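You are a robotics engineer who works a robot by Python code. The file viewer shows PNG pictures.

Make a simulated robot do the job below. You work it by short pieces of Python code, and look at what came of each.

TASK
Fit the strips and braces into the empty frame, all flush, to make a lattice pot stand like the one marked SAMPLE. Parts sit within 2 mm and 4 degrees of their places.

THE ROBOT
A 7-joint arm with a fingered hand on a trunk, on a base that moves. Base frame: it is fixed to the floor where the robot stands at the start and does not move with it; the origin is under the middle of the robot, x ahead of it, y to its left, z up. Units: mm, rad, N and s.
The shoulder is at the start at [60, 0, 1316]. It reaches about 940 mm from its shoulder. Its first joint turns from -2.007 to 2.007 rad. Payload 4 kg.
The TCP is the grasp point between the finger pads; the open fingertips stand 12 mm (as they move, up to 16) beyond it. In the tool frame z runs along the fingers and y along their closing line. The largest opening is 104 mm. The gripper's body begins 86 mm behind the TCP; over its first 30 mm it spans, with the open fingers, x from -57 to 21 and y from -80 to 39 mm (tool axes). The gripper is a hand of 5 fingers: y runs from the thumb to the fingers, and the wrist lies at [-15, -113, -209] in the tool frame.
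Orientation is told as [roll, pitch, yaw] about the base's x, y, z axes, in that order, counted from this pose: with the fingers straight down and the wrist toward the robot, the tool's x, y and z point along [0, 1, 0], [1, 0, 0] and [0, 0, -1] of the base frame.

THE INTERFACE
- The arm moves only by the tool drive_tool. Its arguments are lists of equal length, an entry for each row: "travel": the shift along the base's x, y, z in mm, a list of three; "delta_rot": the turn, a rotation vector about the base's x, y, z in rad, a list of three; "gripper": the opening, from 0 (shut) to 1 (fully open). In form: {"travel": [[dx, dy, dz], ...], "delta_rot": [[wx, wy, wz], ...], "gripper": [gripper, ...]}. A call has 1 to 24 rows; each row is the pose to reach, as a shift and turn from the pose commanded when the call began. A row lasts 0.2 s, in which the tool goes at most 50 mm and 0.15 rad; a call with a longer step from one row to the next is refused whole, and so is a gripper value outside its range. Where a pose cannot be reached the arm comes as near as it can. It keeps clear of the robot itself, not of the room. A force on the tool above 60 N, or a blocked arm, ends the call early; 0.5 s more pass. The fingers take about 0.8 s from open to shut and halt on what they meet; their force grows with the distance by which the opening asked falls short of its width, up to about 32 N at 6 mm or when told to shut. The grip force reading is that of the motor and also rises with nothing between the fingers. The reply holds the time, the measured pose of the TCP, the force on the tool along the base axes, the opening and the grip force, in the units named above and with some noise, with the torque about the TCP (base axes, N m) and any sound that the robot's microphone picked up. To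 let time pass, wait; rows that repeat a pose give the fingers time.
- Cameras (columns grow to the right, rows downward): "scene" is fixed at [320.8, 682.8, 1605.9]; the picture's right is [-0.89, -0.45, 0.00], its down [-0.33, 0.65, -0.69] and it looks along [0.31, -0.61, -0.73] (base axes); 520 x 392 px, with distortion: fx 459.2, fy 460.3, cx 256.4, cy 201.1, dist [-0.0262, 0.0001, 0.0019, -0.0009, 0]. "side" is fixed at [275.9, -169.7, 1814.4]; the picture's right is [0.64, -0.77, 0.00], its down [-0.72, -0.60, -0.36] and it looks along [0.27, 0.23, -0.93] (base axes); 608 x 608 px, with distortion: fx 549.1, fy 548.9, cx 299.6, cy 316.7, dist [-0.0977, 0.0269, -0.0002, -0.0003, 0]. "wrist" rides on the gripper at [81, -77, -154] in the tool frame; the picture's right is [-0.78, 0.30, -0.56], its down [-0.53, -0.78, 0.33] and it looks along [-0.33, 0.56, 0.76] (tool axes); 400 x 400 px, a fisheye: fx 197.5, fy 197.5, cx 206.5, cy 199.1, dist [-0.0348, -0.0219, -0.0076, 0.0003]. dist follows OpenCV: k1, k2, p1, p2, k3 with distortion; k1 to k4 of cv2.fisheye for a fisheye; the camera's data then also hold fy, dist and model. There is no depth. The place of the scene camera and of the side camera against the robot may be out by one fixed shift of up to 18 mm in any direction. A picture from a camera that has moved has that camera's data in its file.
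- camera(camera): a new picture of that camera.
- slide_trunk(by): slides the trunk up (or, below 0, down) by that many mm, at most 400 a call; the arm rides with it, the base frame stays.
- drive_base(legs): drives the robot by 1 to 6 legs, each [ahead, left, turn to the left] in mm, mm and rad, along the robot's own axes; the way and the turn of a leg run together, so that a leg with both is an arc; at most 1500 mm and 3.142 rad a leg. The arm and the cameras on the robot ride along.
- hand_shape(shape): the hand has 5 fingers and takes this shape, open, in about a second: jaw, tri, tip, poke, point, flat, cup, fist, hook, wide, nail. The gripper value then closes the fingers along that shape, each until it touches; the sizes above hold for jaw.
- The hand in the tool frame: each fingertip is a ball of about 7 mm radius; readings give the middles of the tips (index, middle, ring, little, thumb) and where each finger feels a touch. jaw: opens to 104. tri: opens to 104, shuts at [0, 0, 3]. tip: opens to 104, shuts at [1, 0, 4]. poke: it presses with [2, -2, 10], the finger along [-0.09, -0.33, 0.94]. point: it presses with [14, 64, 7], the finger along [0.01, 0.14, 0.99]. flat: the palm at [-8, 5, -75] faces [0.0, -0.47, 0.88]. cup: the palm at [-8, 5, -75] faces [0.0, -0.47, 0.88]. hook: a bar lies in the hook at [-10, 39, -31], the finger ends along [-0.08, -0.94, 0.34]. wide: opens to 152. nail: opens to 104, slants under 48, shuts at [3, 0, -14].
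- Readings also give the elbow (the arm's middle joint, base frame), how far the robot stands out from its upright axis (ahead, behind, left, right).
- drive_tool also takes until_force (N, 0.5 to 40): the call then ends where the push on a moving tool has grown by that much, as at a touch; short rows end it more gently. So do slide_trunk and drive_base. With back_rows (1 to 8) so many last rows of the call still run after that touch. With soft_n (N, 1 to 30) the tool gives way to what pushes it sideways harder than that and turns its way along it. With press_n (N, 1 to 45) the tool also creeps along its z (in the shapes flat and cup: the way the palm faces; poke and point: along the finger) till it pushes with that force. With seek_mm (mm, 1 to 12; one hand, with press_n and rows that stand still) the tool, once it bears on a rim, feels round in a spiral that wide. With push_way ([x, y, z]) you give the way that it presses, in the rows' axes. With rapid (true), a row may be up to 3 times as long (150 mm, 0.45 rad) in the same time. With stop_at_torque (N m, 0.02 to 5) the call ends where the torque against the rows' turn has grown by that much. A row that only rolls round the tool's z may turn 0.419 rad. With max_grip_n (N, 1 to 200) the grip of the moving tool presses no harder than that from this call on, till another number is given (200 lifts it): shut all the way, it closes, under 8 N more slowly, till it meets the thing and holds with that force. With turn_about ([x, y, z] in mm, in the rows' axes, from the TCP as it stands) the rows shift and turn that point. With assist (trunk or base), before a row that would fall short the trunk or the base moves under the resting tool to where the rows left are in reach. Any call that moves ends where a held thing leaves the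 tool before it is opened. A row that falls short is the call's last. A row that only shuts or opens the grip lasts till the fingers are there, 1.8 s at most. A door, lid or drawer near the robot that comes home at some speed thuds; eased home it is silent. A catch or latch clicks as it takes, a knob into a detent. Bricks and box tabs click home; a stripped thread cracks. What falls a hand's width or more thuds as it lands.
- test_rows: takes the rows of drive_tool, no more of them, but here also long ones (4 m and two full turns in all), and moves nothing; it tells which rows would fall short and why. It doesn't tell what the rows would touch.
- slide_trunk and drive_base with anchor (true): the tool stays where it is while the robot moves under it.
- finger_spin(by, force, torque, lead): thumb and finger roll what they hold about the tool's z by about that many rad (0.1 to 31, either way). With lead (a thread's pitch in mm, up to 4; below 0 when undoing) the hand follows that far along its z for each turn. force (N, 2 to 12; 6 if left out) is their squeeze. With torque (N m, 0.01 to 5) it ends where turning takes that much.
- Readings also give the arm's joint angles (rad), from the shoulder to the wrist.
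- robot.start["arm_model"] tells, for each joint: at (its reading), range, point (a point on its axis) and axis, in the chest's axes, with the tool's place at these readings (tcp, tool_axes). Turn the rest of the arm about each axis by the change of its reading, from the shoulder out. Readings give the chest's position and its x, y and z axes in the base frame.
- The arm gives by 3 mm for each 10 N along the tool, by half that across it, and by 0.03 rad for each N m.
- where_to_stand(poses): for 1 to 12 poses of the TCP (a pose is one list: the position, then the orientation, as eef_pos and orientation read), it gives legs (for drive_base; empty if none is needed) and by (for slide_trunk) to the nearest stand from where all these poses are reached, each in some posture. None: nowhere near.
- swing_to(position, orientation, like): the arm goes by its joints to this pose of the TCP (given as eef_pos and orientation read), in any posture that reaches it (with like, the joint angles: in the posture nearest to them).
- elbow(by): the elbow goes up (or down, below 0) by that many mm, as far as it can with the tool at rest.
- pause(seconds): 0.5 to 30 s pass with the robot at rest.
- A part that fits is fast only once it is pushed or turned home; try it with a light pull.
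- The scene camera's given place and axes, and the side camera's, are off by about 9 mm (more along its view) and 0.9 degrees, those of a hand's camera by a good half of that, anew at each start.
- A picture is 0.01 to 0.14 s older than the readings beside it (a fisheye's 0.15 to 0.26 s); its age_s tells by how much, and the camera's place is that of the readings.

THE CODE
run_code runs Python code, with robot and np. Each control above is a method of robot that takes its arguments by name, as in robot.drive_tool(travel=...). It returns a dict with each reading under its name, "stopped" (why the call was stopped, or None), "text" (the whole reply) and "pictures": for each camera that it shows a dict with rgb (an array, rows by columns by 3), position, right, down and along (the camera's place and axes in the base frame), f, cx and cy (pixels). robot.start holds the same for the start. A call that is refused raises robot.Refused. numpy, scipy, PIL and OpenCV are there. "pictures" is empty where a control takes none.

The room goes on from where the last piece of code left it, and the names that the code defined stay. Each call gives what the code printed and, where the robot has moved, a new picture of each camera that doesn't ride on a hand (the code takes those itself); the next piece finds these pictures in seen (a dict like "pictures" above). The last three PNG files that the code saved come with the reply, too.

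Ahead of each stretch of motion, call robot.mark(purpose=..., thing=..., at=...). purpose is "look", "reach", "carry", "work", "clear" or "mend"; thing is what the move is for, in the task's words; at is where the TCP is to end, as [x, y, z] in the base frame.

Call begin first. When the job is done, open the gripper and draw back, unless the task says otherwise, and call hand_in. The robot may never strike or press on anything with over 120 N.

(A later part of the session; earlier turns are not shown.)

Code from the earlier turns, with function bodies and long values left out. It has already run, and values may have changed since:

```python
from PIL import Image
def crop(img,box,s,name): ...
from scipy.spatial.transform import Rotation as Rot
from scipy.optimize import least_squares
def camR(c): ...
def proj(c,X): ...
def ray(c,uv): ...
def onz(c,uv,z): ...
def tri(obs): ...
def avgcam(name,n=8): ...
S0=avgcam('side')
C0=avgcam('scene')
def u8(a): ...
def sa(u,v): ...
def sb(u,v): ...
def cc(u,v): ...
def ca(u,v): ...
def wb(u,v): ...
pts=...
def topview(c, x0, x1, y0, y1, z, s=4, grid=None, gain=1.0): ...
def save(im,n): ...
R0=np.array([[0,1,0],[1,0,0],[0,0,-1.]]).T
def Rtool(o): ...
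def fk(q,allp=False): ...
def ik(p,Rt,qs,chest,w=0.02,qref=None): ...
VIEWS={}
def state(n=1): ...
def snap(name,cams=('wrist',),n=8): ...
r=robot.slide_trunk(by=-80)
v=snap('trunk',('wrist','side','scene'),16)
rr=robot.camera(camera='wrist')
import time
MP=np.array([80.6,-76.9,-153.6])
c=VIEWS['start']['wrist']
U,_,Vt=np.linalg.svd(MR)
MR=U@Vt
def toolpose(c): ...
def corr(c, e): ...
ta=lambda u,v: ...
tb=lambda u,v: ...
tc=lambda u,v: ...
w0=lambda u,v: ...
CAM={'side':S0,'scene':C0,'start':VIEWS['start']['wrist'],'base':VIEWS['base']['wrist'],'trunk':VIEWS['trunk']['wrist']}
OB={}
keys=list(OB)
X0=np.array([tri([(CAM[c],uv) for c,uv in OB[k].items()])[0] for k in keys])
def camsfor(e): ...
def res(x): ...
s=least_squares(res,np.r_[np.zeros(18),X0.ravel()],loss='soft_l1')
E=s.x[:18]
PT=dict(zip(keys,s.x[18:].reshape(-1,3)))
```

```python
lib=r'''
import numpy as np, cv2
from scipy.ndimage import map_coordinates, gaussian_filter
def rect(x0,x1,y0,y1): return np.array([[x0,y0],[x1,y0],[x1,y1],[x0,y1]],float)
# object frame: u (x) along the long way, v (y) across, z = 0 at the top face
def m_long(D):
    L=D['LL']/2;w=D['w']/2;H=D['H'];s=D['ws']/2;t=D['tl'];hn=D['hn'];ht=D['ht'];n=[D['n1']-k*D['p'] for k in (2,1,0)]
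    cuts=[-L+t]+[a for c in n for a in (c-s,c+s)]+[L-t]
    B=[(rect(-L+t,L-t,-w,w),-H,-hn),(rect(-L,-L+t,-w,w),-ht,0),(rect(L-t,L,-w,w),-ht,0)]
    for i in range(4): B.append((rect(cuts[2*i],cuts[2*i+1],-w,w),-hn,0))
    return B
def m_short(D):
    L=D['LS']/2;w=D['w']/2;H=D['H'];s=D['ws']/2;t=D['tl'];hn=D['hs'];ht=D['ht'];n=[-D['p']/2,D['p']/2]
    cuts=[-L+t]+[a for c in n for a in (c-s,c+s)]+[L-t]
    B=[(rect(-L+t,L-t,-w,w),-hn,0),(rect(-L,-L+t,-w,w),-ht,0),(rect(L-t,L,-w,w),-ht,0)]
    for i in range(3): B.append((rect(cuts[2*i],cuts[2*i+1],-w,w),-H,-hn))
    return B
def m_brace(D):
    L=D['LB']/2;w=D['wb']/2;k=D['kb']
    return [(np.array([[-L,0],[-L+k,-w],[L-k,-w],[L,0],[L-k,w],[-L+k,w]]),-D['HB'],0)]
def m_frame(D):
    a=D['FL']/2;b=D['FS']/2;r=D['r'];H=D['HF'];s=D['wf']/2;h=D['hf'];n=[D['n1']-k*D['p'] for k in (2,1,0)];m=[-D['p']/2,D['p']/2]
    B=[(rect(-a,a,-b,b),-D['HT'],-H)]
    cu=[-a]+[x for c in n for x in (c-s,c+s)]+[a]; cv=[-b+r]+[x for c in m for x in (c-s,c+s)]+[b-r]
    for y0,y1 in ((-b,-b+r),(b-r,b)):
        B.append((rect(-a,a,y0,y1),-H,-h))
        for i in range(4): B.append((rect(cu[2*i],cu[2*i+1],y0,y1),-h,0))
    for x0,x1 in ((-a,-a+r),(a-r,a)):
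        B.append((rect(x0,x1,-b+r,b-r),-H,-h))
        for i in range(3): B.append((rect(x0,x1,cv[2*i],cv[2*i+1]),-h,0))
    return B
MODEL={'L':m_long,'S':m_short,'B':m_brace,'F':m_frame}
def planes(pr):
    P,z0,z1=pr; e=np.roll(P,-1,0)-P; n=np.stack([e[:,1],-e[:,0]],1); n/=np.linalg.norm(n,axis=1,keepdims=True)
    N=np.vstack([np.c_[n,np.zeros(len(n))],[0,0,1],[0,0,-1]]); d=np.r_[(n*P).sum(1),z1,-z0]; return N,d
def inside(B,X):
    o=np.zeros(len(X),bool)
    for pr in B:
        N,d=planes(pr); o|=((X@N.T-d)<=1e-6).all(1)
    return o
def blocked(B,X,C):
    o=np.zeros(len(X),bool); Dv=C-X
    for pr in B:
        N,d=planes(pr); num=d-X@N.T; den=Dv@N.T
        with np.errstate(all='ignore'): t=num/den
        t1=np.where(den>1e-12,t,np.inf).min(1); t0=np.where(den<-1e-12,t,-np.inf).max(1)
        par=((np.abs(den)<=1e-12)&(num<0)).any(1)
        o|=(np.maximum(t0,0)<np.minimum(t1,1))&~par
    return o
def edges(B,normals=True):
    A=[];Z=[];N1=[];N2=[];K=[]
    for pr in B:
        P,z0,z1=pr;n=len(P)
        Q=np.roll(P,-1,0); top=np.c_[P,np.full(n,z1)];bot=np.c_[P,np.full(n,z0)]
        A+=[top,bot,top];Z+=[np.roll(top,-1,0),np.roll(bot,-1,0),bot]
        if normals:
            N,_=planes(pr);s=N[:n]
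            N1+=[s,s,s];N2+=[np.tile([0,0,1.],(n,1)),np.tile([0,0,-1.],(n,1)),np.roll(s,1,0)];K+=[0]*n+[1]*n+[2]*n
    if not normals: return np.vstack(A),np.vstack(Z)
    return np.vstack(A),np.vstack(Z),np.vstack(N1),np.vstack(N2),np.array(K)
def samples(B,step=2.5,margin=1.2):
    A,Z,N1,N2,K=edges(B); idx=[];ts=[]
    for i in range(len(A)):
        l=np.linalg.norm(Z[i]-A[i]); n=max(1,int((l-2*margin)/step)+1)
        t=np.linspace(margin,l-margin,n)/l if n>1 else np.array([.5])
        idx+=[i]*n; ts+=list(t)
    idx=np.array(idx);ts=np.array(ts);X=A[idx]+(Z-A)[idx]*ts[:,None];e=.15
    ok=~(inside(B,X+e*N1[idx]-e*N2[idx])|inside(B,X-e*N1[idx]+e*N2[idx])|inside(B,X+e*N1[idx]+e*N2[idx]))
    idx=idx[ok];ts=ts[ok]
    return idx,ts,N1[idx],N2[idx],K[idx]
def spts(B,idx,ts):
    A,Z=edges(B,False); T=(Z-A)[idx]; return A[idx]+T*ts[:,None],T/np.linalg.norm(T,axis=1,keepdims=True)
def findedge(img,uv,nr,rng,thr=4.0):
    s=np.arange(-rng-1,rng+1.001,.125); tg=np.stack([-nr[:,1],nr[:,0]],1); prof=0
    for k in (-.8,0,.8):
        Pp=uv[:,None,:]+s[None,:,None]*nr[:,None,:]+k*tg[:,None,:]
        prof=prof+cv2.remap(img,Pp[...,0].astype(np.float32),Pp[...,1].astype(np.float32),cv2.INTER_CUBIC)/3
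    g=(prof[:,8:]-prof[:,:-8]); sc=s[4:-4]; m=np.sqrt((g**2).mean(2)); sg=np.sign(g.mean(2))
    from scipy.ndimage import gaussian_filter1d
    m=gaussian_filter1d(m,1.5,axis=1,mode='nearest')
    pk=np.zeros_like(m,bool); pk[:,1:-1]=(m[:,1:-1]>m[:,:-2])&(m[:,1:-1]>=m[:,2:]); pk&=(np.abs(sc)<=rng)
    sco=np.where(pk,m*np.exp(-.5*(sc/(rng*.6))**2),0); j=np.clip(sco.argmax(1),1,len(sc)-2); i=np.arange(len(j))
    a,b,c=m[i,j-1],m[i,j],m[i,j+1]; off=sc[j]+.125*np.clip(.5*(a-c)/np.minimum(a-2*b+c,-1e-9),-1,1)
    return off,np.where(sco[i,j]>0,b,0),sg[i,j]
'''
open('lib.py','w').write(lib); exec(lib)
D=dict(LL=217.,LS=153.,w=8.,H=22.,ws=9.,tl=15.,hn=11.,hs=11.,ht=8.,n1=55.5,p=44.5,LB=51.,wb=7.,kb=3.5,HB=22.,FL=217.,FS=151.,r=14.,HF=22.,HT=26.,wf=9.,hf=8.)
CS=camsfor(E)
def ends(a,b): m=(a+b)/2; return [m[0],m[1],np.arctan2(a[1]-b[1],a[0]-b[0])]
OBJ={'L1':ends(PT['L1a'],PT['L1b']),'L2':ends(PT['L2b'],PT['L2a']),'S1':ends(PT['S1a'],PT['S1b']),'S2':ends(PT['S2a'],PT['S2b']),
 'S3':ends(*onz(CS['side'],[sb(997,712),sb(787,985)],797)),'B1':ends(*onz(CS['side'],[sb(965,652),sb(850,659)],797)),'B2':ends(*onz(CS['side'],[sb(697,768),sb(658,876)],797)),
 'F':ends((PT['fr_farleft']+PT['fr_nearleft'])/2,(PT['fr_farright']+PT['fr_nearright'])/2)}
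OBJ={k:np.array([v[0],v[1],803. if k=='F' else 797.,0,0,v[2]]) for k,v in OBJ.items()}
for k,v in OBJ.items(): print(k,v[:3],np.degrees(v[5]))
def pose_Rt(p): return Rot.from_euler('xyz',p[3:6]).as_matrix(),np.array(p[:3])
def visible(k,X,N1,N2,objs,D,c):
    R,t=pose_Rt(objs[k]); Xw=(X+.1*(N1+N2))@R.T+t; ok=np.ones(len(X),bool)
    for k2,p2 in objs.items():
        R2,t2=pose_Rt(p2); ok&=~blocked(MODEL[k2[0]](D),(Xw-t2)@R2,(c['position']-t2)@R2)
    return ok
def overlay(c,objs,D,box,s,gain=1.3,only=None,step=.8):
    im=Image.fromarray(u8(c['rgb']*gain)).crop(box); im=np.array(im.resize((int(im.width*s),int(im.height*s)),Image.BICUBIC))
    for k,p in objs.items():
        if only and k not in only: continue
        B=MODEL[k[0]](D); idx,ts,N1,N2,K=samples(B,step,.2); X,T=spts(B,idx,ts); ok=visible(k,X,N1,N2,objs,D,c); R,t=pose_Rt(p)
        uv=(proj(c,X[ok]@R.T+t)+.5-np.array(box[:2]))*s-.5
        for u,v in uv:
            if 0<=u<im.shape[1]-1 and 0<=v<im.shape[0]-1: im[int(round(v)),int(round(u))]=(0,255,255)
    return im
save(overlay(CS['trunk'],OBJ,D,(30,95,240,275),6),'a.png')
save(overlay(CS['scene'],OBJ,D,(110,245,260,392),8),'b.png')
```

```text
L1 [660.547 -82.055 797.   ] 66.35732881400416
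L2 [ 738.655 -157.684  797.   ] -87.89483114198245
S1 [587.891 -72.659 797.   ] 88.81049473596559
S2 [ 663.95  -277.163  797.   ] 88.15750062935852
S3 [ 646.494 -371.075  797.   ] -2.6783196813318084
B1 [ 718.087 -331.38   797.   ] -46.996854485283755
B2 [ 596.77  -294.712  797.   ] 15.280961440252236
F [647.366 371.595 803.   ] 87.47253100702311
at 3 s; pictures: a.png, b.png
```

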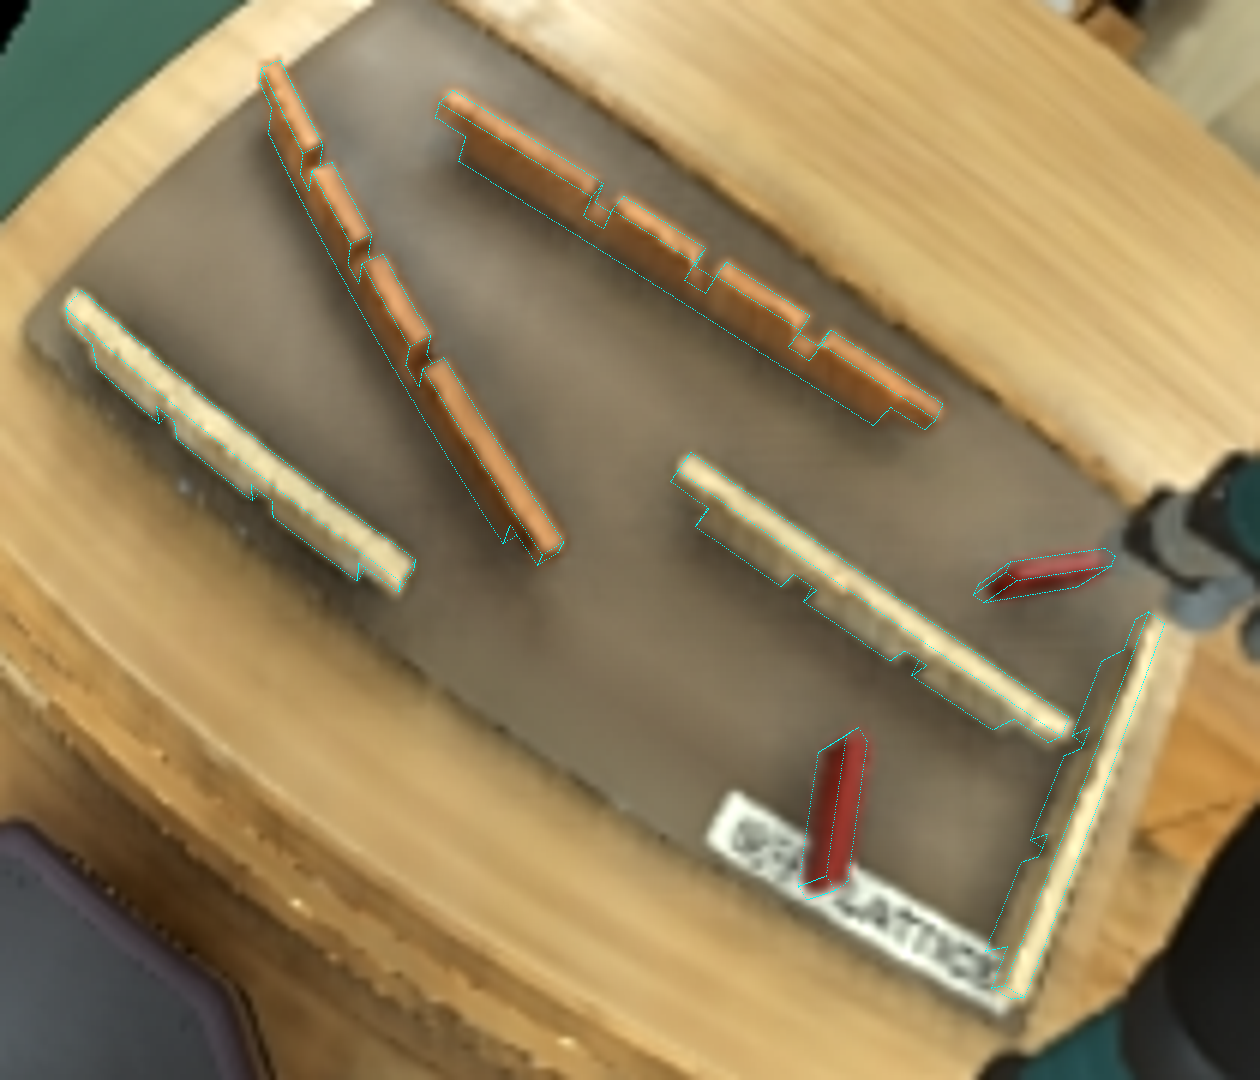

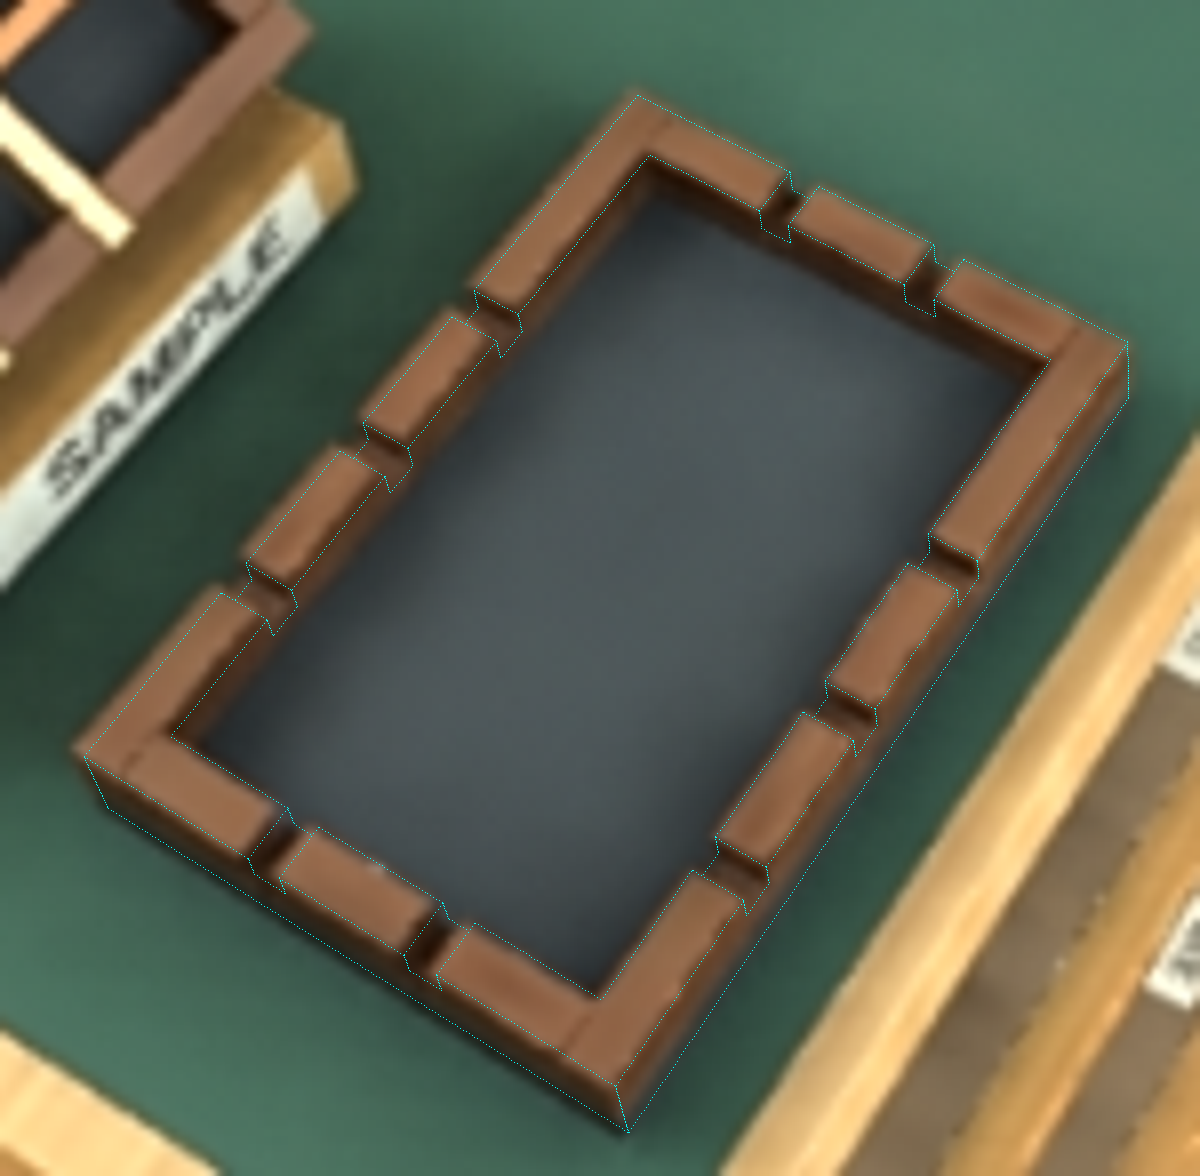

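```python
lib2=r'''
class Rec(dict):
    def __init__(s,*a): super().__init__(*a); s.used=set()
    def __getitem__(s,k): s.used.add(k); return dict.__getitem__(s,k)
PAR={};PRI={}
def addp(n,v,sig,mean=None): PAR[n]=float(v);PRI[n]=(float(v if mean is None else mean),sig)
def vec(Q,n,k=6): return np.array([Q[f'{n}.{i}'] for i in range(k)])
def vcam(Q,V):
    c=corr(V['cam'],vec(Q,V['kind']))
    if V['kind']=='wrist':
        j=vec(Q,'j_'+V['name']); c['position']=c['position']+j[3:]
        c['right'],c['down'],c['along']=camR(c)@Rot.from_rotvec(j[:3]/1000).as_matrix().T
    return c
def vtool(Q,V):
    c=V['wcam']; p,Rt=toolpose(c); j=vec(Q,'j_'+V['name']); Rj=Rot.from_rotvec(j[:3]/1000).as_matrix()
    return c['position']+j[3:]+Rj@(p-c['position']),Rj@Rt
def opose(Q,V,tag):
    # tag: ('tray',name) | ('frame',name) | ('hand',name) | ('free',name) | ('in',name)
    kind,n=tag
    if kind in('tray','frame'):
        z=Q['zF'] if kind=='frame' else Q['zT']+(Q['HB'] if n[0]=='B' else Q['H'])
        return Rot.from_euler('z',Q[n+'.a']/100).as_matrix(),np.array([Q[n+'.x'],Q[n+'.y'],z])
    v=vec(Q,n); R=Rot.from_euler('xyz',v[3:]/100).as_matrix()
    if kind=='free': return R,v[:3]
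    if kind=='in':
        Rf,tf=opose(Q,V,V['objs']['F']); return Rf@R,tf+Rf@v[:3]
    p,Rt=vtool(Q,V); Rb=Rt@R0.T   # hand axes: equal to the base axes at orientation 0
    return Rb@R,p+Rb@v[:3]
def vobjs(Q,V):
    o={}
    for k,tag in V['objs'].items():
        R,t=opose(Q,V,tag); o[k]=np.r_[t,Rot.from_matrix(R).as_euler('xyz')]
    return o
def blockuv(Q,b):
    V=b['V'];B=MODEL[b['k'][0]](Q);X,T=spts(B,b['idx'],b['ts']);R,t=opose(Q,V,V['objs'][b['k']]);c=vcam(Q,V)
    return proj(c,X@R.T+t)
def blockres(Q,b):
    return (((blockuv(Q,b)-b['m'])*b['nr']).sum(1)-b['sg']*Q['bias_'+b['V']['kind']])*b['w']
def measure(V,rng,step=2.5):
    Q=PAR;c=vcam(Q,V);objs=vobjs(Q,V);out=[]
    if 'img' not in V: V['img']=np.asarray(V['cam']['rgb'],np.float32)
    for k in V.get('use',V['objs']):
        B=MODEL[k[0]](Q);idx,ts,N1,N2,K=samples(B,step);X,T=spts(B,idx,ts);R,t=pose_Rt(objs[k]);Xw=X@R.T+t
        ok=visible(k,X,N1,N2,objs,Q,c)
        uv=proj(c,Xw);tg=proj(c,Xw+.5*T@R.T)-uv;ln=np.linalg.norm(tg,axis=1);tg/=ln[:,None];nr=np.stack([-tg[:,1],tg[:,0]],1)
        Hh,Ww=V['img'].shape[:2];ok&=(uv[:,0]>4)&(uv[:,0]<Ww-5)&(uv[:,1]>4)&(uv[:,1]<Hh-5)
        if V['kind']=='wrist': ok&=np.hypot(uv[:,0]-206.5,uv[:,1]-199.1)<190
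        if V.get('mask') is not None:
            ok&=~V['mask'][np.clip(uv[:,1].round().astype(int),0,Hh-1),np.clip(uv[:,0].round().astype(int),0,Ww-1)]
        vd=c['position']-Xw;dist=np.linalg.norm(vd,axis=1);vd/=dist[:,None];d1=((N1@R.T)*vd).sum(1);d2=((N2@R.T)*vd).sum(1)
        w=np.where(K==0,1,np.where(K==1,.5,.6))*np.minimum(1,np.sqrt(ln*2*step/2.))
        sil=(d1<0)|(d2<0); w=w*np.where(sil,1,.6)
        # a visible side face seen edge-on puts two edges within a pixel or two
        thin=(K!=2)&(d1>0)&(d1*15*c['f']/dist<2.0); w=np.where(thin,w*.4,w)
        if ok.sum()<3: continue
        idx,ts,uv,nr,w=idx[ok],ts[ok],uv[ok],nr[ok],w[ok]
        off,mag,sg=findedge(V['img'],uv,nr,rng); g=mag>3
        if g.sum()<3: continue
        w=w*np.minimum(1,mag/15)/.35*V.get('w',1)
        out.append(dict(V=V,k=k,idx=idx[g],ts=ts[g],m=(uv+off[:,None]*nr)[g],nr=nr[g],sg=sg[g],w=w[g]))
    return out
def solve(views,free,rngs=(2.5,2,1.5,1.2),iters=2,verbose=True,extra=None):
    global COV,BL
    for rng in rngs:
        BL=[b for V in views for b in measure(V,rng)]
        for it in range(iters):
            dat=[];names=set()
            for b in BL:
                Q=Rec(PAR);r=blockres(Q,b);u=[n for n in Q.used if free(n)];names|=set(u);dat.append((b,r,u))
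            exs=[]
            for fn in (extra or []):
                Q=Rec(PAR);r=fn(Q);u=[n for n in Q.used if free(n)];names|=set(u);exs.append((fn,r,u))
            names=sorted(names);ix={n:i for i,n in enumerate(names)};A=np.zeros((len(names),)*2);g=np.zeros(len(names))
            for b,r,u in dat+exs:
                if not u: continue
                J=np.zeros((len(r),len(u)));Q=dict(PAR)
                for i,n in enumerate(u):
                    Q[n]+=.01;J[:,i]=((b(Q) if callable(b) else blockres(Q,b))-r)/.01;Q[n]=PAR[n]
                W=np.ones(len(r)) if callable(b) else .25/(1+(r/(1.2*rng/1.2))**2)
                ii=[ix[n] for n in u];A[np.ix_(ii,ii)]+=J.T@(W[:,None]*J);g[ii]+=J.T@(W*r)
            for n in names:
                m,s=PRI[n];A[ix[n],ix[n]]+=1/s**2;g[ix[n]]+=(PAR[n]-m)/s**2
            dx=-np.linalg.solve(A,g)
            for n in names: PAR[n]+=dx[ix[n]]
    COV=dict(zip(names,np.sqrt(np.diag(np.linalg.inv(A)))))
    if verbose:
        for V in views:
            r=[blockres(PAR,b)/b['w'] for b in BL if b['V'] is V]
            if r: r=np.concatenate(r); print(V['name'],V['kind'],len(r),'med px %.2f'%np.median(np.abs(r)),end='; ')
        print()
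def show(pref):
    print(' '.join(f"{n}={PAR[n]:.2f}({COV.get(n,0):.2f})" for n in PAR if pref(n)))
def addview(name,kind,cam,objs,use=None,mask=None,wcam=None,w=1):
    V=dict(name=name,kind=kind,cam=cam,objs=dict(objs),mask=mask,wcam=cam if kind=='wrist' else wcam,w=w)
    if use: V['use']=use
    if V['wcam'] is not None and 'j_'+name+'.0' not in PAR:
        for i in range(6): addp(f'j_{name}.{i}',0,JS[i])
    return V
def ov(V,box,s,gain=1.3,only=None): return overlay(vcam(PAR,V),vobjs(PAR,V),PAR,box,s,gain,only)
'''
open('lib2.py','w').write(lib2); exec(lib2)
JS=[.7,.7,.7,.3,.3,.3]
for k,v in D.items(): addp(k,v,2.0)
for kind,e,s1,s2 in (('side',E[0:6],9,10),('scene',E[6:12],9,10),('wrist',E[12:18],5,3)):
    for i in range(6): addp(f'{kind}.{i}',e[i],s1 if i<3 else s2,0)
    addp('bias_'+kind,0,.2)
addp('zF',803,20);addp('zT',775,20)
for k,v in OBJ.items(): addp(k+'.x',v[0],50);addp(k+'.y',v[1],50);addp(k+'.a',v[5]*100,20)
WORLD={k:('frame' if k=='F' else 'tray',k) for k in OBJ}
def polymask(polys,shape=(400,400)):
    m=np.zeros(shape,np.uint8)
    for p in polys: cv2.fillPoly(m,[np.array(p,np.int32)],1)
    return m>0
hm=polymask([[(211,180),(235,166),(275,158),(400,200),(400,400),(300,400),(280,262),(215,296),(180,301),(180,280),(230,228),(255,212),(222,204),(211,193)]])
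TR=[k for k in OBJ if k!='F']
VS=[addview('s0','side',S0,WORLD),addview('c0','scene',C0,WORLD)]+[addview(n,'wrist',VIEWS[n]['wrist'],WORLD,use=TR,mask=hm) for n in('start','base','trunk')]
t=time.time(); solve(VS,lambda n:True); print(time.time()-t)
show(lambda n:not n.startswith('j_')); show(lambda n:n.startswith('j_'))
save(ov(VS[4],(30,95,240,275),6),'a.png');save(ov(VS[1],(110,245,260,392),8),'b.png');save(ov(VS[0],(150,155,290,280),9),'c.png')
```

```text
s0 side 2310 med px 0.11; c0 scene 2262 med px 0.15; start wrist 1408 med px 0.18; base wrist 1416 med px 0.16; trunk wrist 1403 med px 0.17; 
15.076021432876587
LL=216.99(0.92) LS=153.81(0.73) w=7.90(0.23) H=18.88(0.39) ws=8.89(0.45) tl=14.56(0.55) hn=10.32(0.70) hs=10.48(1.06) ht=0.99(0.64) n1=54.67(0.32) p=44.42(0.22) LB=49.77(1.15) wb=7.22(0.44) kb=4.33(0.93) HB=18.93(0.82) FL=217.67(0.83) FS=152.84(0.61) r=13.82(0.26) HF=22.00(2.00) HT=23.20(1.13) wf=8.75(0.39) hf=9.16(0.88) side.0=0.41(3.53) side.1=0.59(3.35) side.2=5.29(2.87) side.3=7.36(4.30) side.4=-0.52(4.11) side.5=-2.54(3.77) bias_side=-0.04(0.05) scene.0=3.77(2.79) scene.1=5.60(3.05) scene.2=15.65(3.05) scene.3=3.99(4.36) scene.4=23.56(4.19) scene.5=-12.22(4.37) bias_scene=-0.03(0.05) wrist.0=3.32(2.46) wrist.1=-5.16(2.41) wrist.2=0.54(2.41) wrist.3=-2.11(2.75) wrist.4=-0.95(2.76) wrist.5=-1.12(2.74) bias_wrist=-0.07(0.05) zF=805.32(3.19) zT=782.04(3.11) L1.x=659.36(2.93) L1.y=-83.71(2.95) L1.a=116.25(0.32) L2.x=737.25(3.01) L2.y=-158.64(2.99) L2.a=-154.09(0.36) S1.x=586.61(2.88) S1.y=-74.42(2.96) S1.a=154.93(0.37) S2.x=662.15(2.96) S2.y=-278.04(3.01) S2.a=153.60(0.39) S3.x=645.64(3.05) S3.y=-371.84(3.08) S3.a=-5.57(0.41) B1.x=718.01(3.12) B1.y=-332.73(3.13) B1.a=-82.31(1.97) B2.x=596.89(2.98) B2.y=-294.99(2.98) B2.a=23.44(1.64) F.x=646.11(3.27) F.y=369.41(3.34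) F.a=152.28(0.32)
j_start.0=-0.02(0.65) j_start.1=-0.33(0.63) j_start.2=0.17(0.64) j_start.3=0.07(0.29) j_start.4=0.03(0.29) j_start.5=0.08(0.29) j_base.0=-0.56(0.61) j_base.1=0.85(0.60) j_base.2=-0.05(0.63) j_base.3=-0.39(0.26) j_base.4=-0.21(0.27) j_base.5=-0.09(0.28) j_trunk.0=0.47(0.62) j_trunk.1=-0.52(0.62) j_trunk.2=-0.18(0.62) j_trunk.3=0.30(0.26) j_trunk.4=0.16(0.27) j_trunk.5=0.02(0.27)
at 3 s; pictures: a.png, b.png, c.png
```

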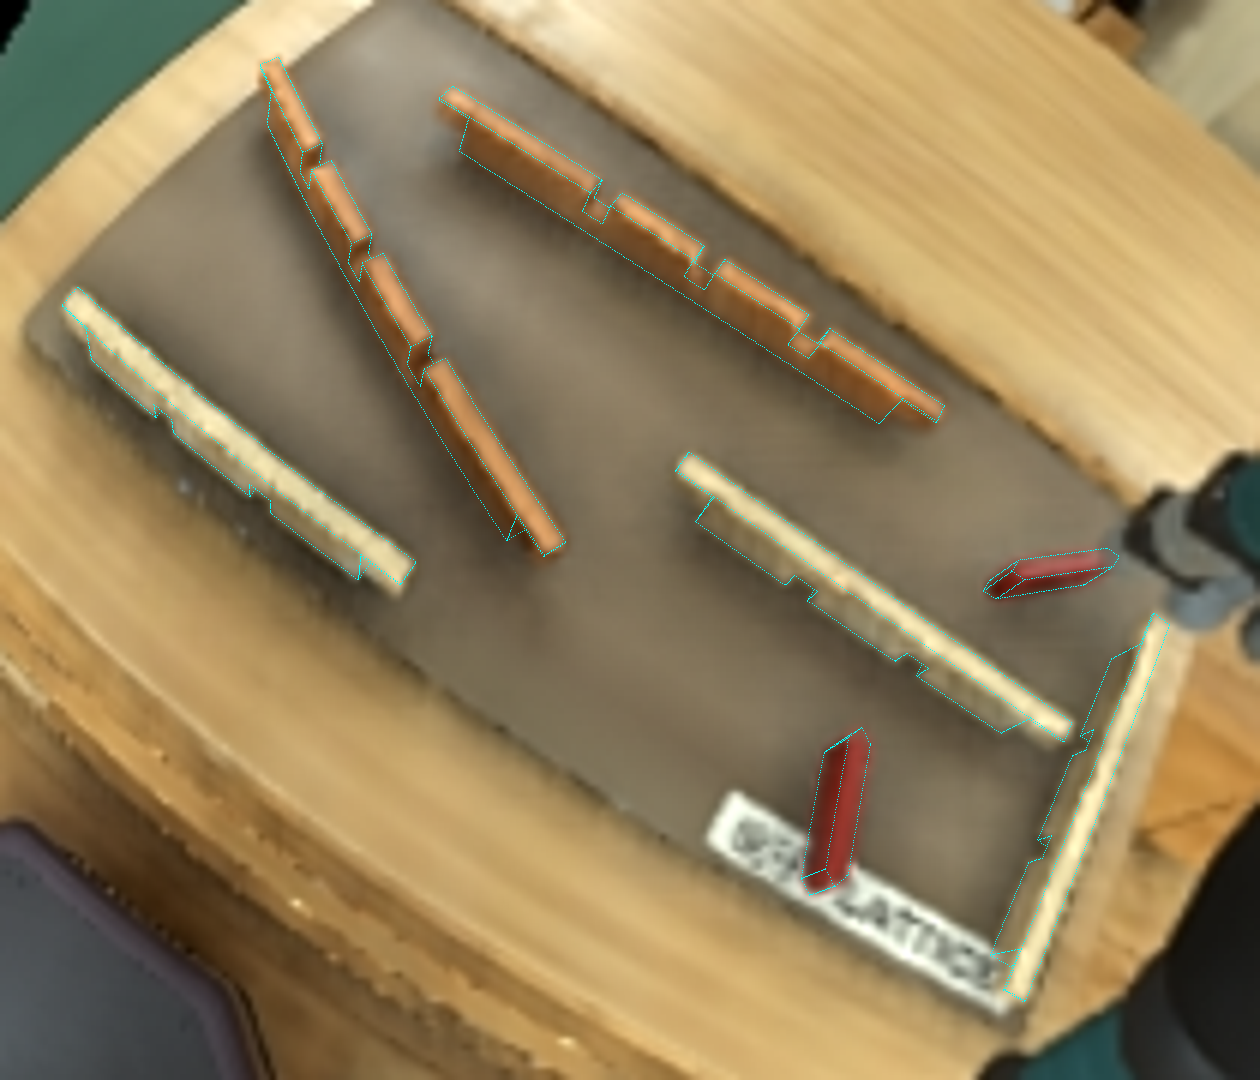

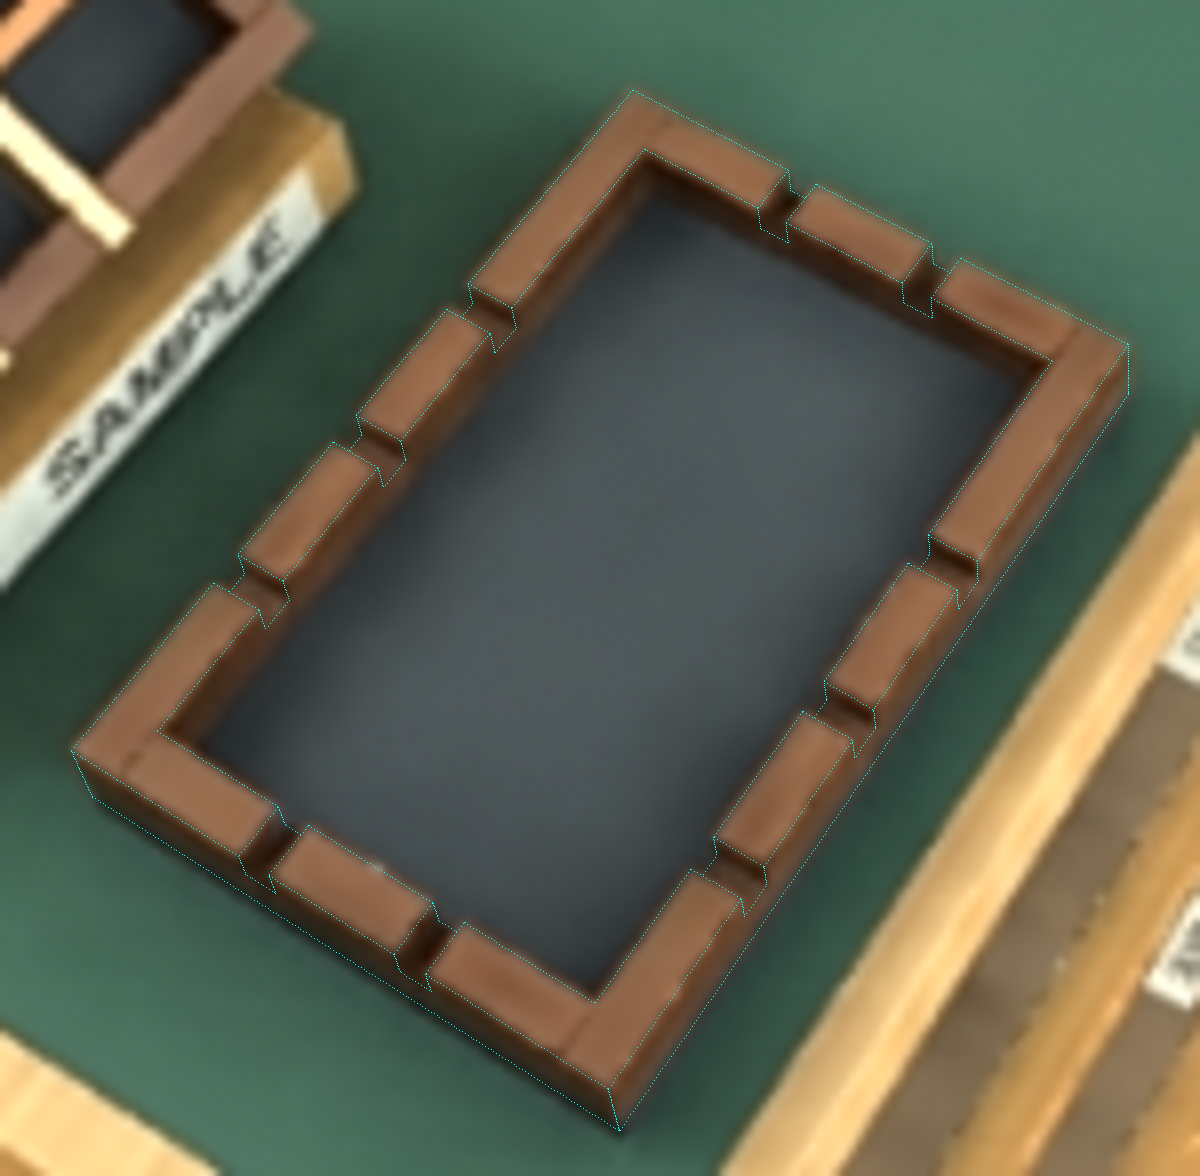

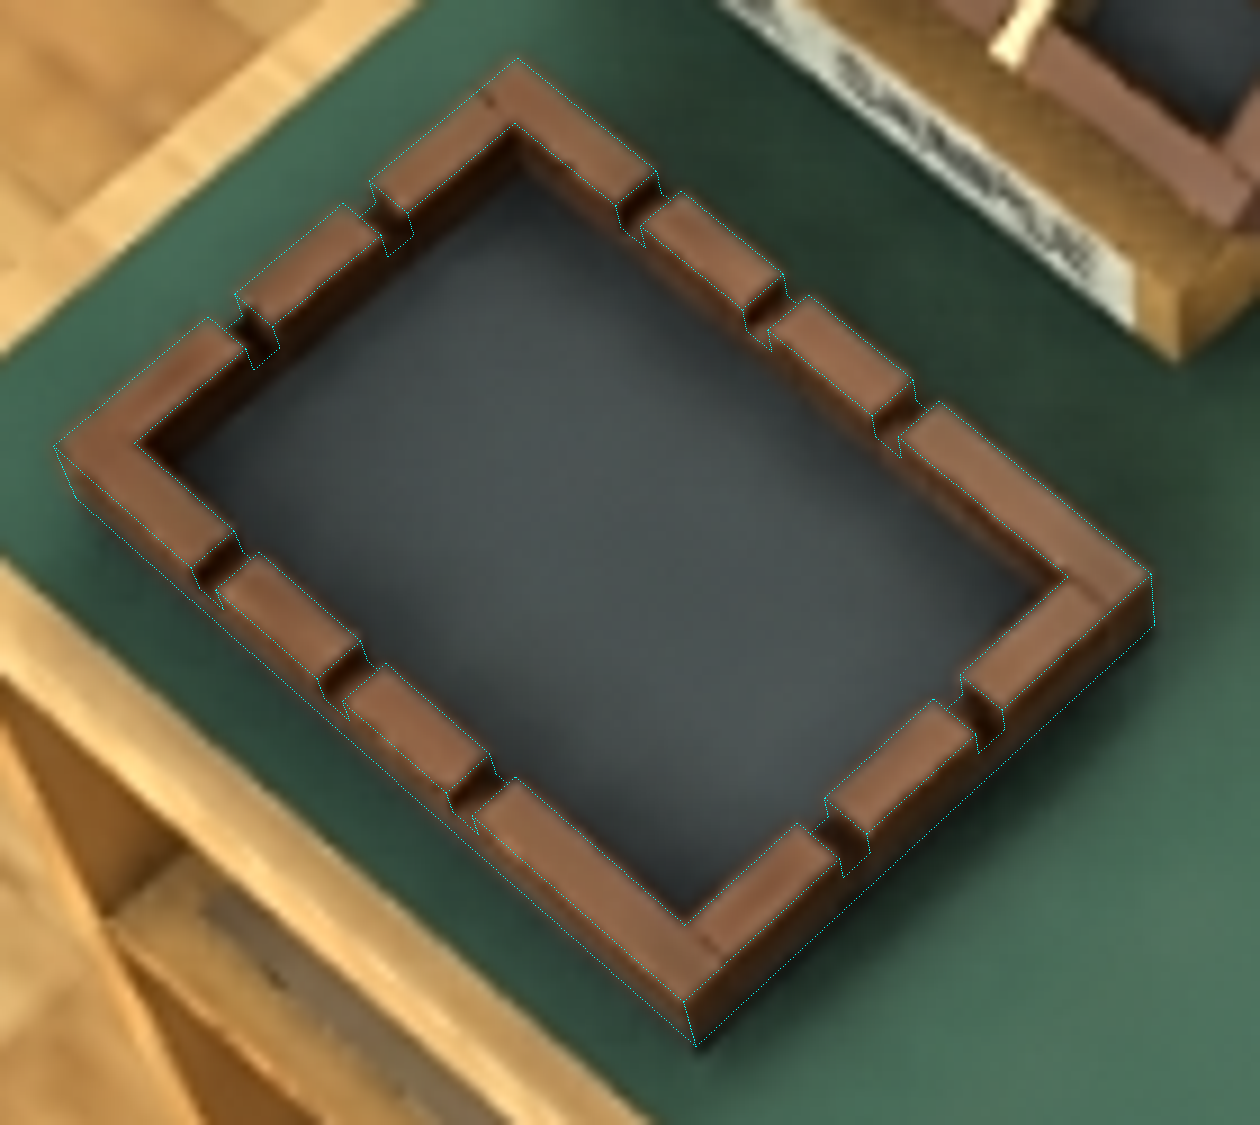

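```python
PAR['ht']=9.2;PRI['ht']=(9.2,.01)
def drawtips(im,c,p,Rt,tips,box,s,rad=7):
    for tp in tips:
        X=p+Rt@np.array(tp); v=X-c['position'];d=np.linalg.norm(v);v/=d;a=np.cross(v,[0,0,1]);a/=np.linalg.norm(a);b=np.cross(v,a)
        th=np.linspace(0,2*np.pi,90); uv=(proj(c,np.vstack([X,X+rad*(np.cos(th)[:,None]*a+np.sin(th)[:,None]*b)]))+.5-np.array(box[:2]))*s-.5
        for u,v in uv: cv2.circle(im,(int(round(u)),int(round(v))),1,(255,255,0),-1)
    return im
def zoom(c,box,s,gain=1.3):
    im=Image.fromarray(u8(c['rgb']*gain)).crop(box); return np.array(im.resize((int(im.width*s),int(im.height*s)),Image.BICUBIC))
V=VS[4];p,Rt=vtool(PAR,V);tips=r['fingertips'];print(p)
box=(170,160,280,310);save(drawtips(zoom(V['cam'],box,8,1.5),vcam(PAR,V),p,Rt,tips,box,8),'a.png')
c=corr(VIEWS['trunk']['scene'],vec(PAR,'scene'));box=(320,40,410,110);save(drawtips(zoom(c,box,12,1.5),c,p,Rt,tips,box,12),'b.png')
V=VS[2];p,Rt=vtool(PAR,V);c=corr(S0,vec(PAR,'side'));box=(365,495,485,605);save(drawtips(zoom(c,box,9,1.5),c,p,Rt,tips,box,9),'c.png')
```

```text
[ 545.694 -278.37   955.882]
at 3 s; pictures: a.png, b.png, c.png
```

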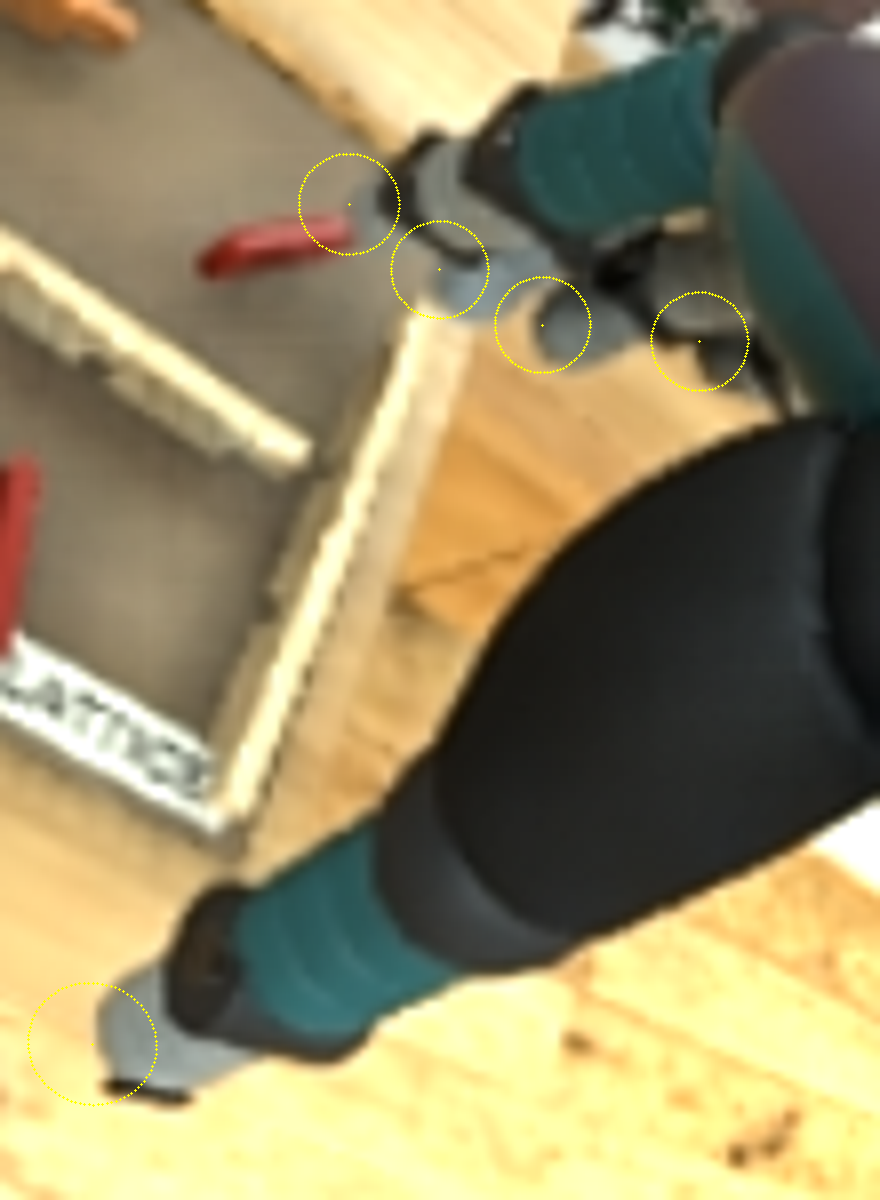

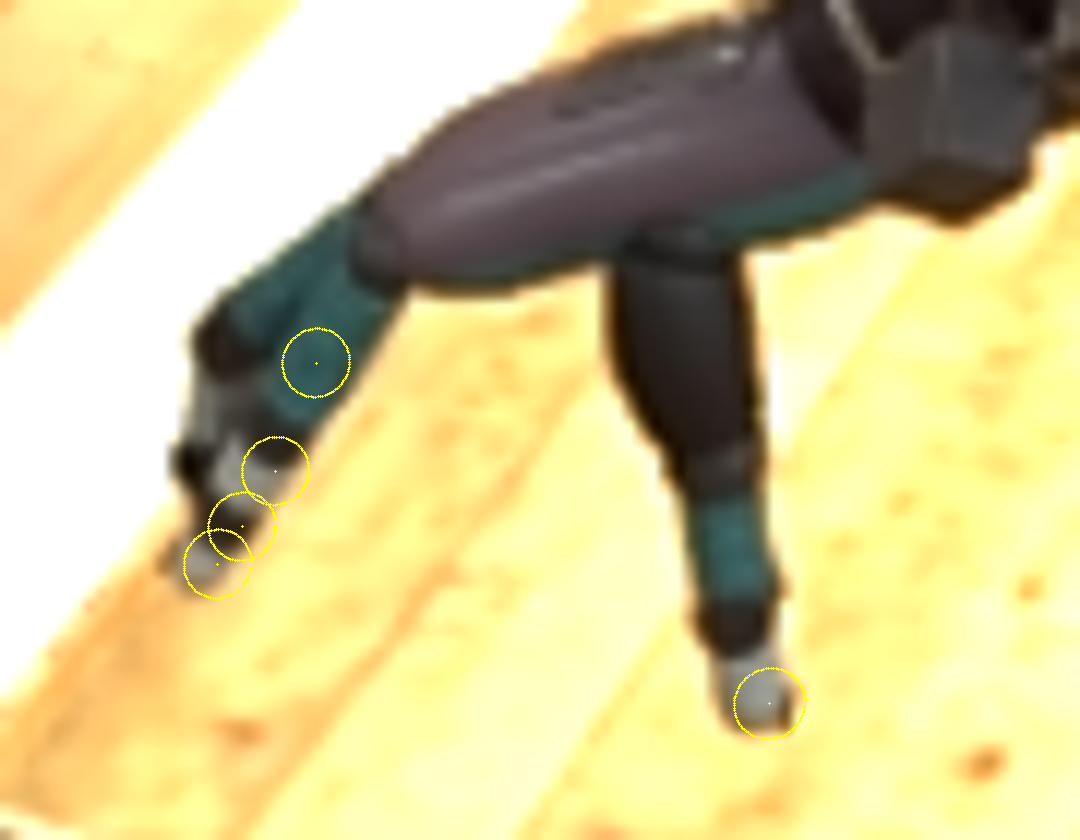

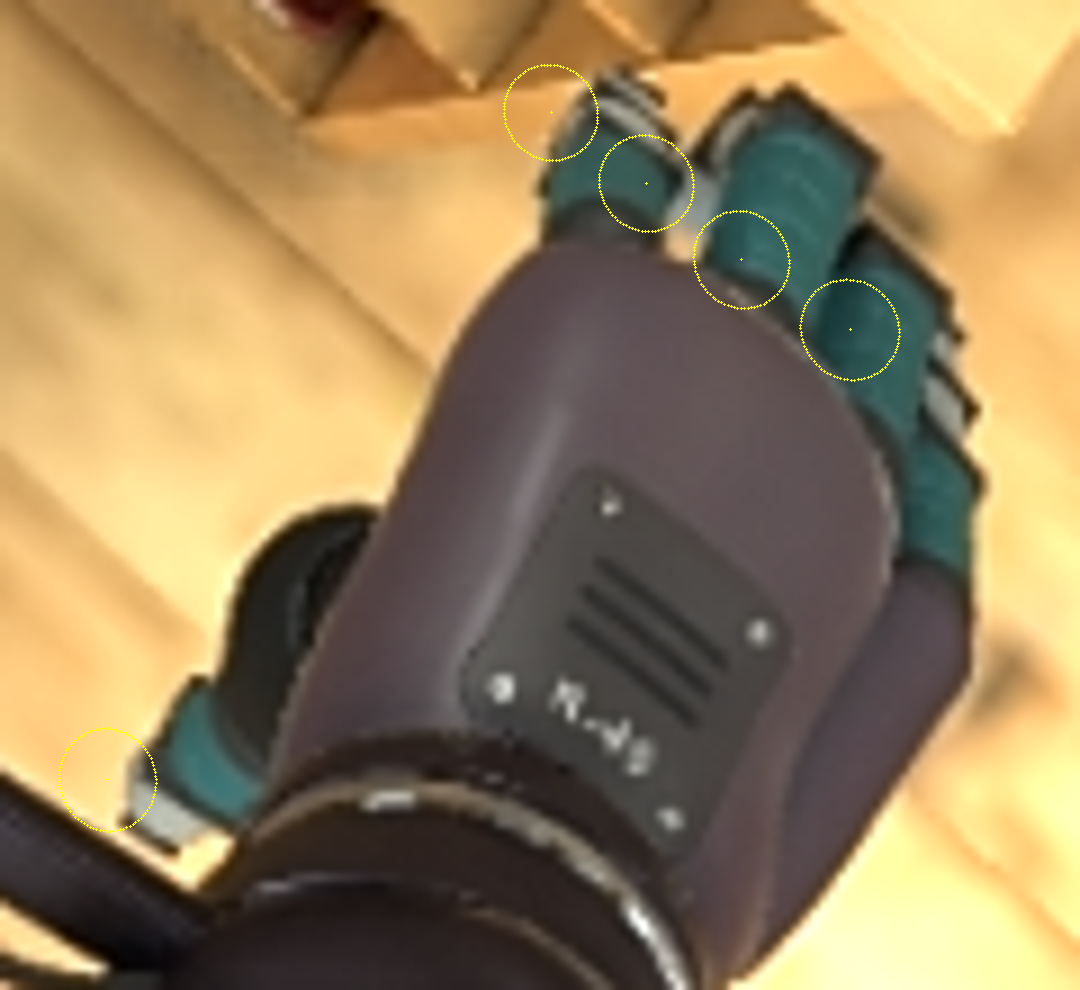

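```python
TIPOBS=[]
def cropuv(box,s,u,v): return np.array([box[0]+(u+.5)/s-.5,box[1]+(v+.5)/s-.5])
def tipfn(V,tip,uv,sig):
    def f(Q):
        p,Rt=vtool(Q,V); return (proj(vcam(Q,V),p+Rt@np.array(tip))[0]-uv)/sig
    return f
b=(170,160)
for i,uv,sg in((4,(159,1028),1.5),(1,(484,275),1.5),(2,(580,322),2),(0,(396,210),2.5)): TIPOBS.append(tipfn(VS[4],tips[i],cropuv(b,8,*uv),sg))
Vc=addview('trunk','scene',VIEWS['trunk']['scene'],{},wcam=VIEWS['trunk']['wrist'])
for i,uv,sg in((4,(754,699),.7),(0,(200,560),.7)): TIPOBS.append(tipfn(Vc,tips[i],cropuv((320,40),12,*uv),sg))
FIX={'ht','HF'}
solve(VS,lambda n:n not in FIX,rngs=(1.5,1.2),extra=TIPOBS); show(lambda n:not n.startswith('j_')); print([f(PAR) for f in TIPOBS])
def cur():
    return toolpose(robot.camera(camera='wrist')['pictures']['wrist'])
def yawof(Rt): return Rot.from_matrix(Rt@R0.T).as_euler('xyz')
def smooth(n):
    t=np.arange(1,n+1)/n; return t-0.75*np.sin(2*np.pi*t)/(2*np.pi)
def rows_line(p0,Ra,p1,Rb,g0,g1,v=40,w=.12,nmin=2):
    rv=Rot.from_matrix(Rb@Ra.T).as_rotvec(); n=max(nmin,int(np.ceil(1.75*max(np.linalg.norm(p1-p0)/v,np.linalg.norm(rv)/w))))
    s=smooth(n); return dict(travel=[list(map(float,(p1-p0)*a)) for a in s],delta_rot=[list(map(float,rv*a)) for a in s],gripper=[float(g0+(g1-g0)*min(1,a*1.3)) for a in s])
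def brief(r):
    print({k:r[k] for k in r if k not in('text','pictures','elbow','trunk travel left (down, up)','robot x, y, heading','stands out','chest position','chest axes')})
def opos(k,u=0,v=0):
    R,t=opose(PAR,None,WORLD[k]); return t+R@np.array([u,v,0.])
pg=opos('L1',-9.5); yaw=PAR['L1.a']/100-np.pi/2; print(pg,np.degrees(yaw))
p0,Ra=cur(); rows=rows_line(p0,Ra,pg+[0,0,32],Rtool([0,0,yaw]),1,.25,v=48); print(len(rows['travel']))
print(robot.test_rows(**rows)['text'])
```

```text
s0 side 2279 med px 0.11; c0 scene 2213 med px 0.15; start wrist 1388 med px 0.18; base wrist 1385 med px 0.17; trunk wrist 1396 med px 0.17; 
LL=216.49(0.90) LS=153.24(0.71) w=7.94(0.22) H=18.78(0.39) ws=8.86(0.45) tl=14.22(0.71) hn=10.27(0.69) hs=10.53(1.07) ht=9.20(0.00) n1=54.55(0.32) p=44.37(0.22) LB=49.75(1.17) wb=7.20(0.43) kb=4.44(0.93) HB=18.97(0.81) FL=217.57(0.82) FS=152.68(0.60) r=13.86(0.26) HF=22.00(0.00) HT=23.22(1.13) wf=8.70(0.39) hf=9.25(0.89) side.0=-0.63(3.47) side.1=2.26(3.30) side.2=4.90(2.79) side.3=3.90(3.73) side.4=3.34(3.47) side.5=-3.07(3.19) bias_side=-0.04(0.05) scene.0=6.18(2.67) scene.1=4.83(2.97) scene.2=16.55(2.89) scene.3=1.22(3.68) scene.4=27.26(3.50) scene.5=-9.08(3.59) bias_scene=-0.03(0.05) wrist.0=2.70(2.37) wrist.1=-4.76(2.36) wrist.2=-0.07(2.38) wrist.3=3.59(1.30) wrist.4=-5.24(1.04) wrist.5=-1.79(1.50) bias_wrist=-0.07(0.05) zF=807.37(2.00) zT=783.84(1.78) L1.x=654.79(1.26) L1.y=-77.90(1.49) L1.a=116.18(0.32) L2.x=732.41(1.32) L2.y=-152.78(1.51) L2.a=-154.15(0.35) S1.x=582.16(1.18) S1.y=-68.64(1.53) S1.a=154.88(0.36) S2.x=657.42(1.17) S2.y=-271.83(1.52) S2.a=153.56(0.39) S3.x=641.16(1.29) S3.y=-365.33(1.60) S3.a=-5.56(0.41) B1.x=713.09(1.45) B1.y=-326.32(1.69) B1.a=-82.31(1.96) B2.x=592.37(1.24) B2.y=-288.69(1.49) B2.a=23.20(1.63) F.x=641.61(2.13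) F.y=374.49(2.19) F.a=152.26(0.31)
[array([-1.155, -0.027]), array([-0.956, -0.349]), array([-0.464,  0.17 ]), array([-0.539, -0.166]), array([ 0.201, -0.937]), array([ 0.804, -1.032])]
[651.011 -86.617 802.619] -23.43131319914433
10
every row is in reach
fingertips at the last pose, as now bent (base frame): [[706.0, -102.0, 831.0], [700.0, -118.0, 830.0], [693.0, -134.0, 834.0], [685.0, -147.0, 853.0], [596.0, -61.0, 832.0]]
at 3 s; pictures: scene, side
```

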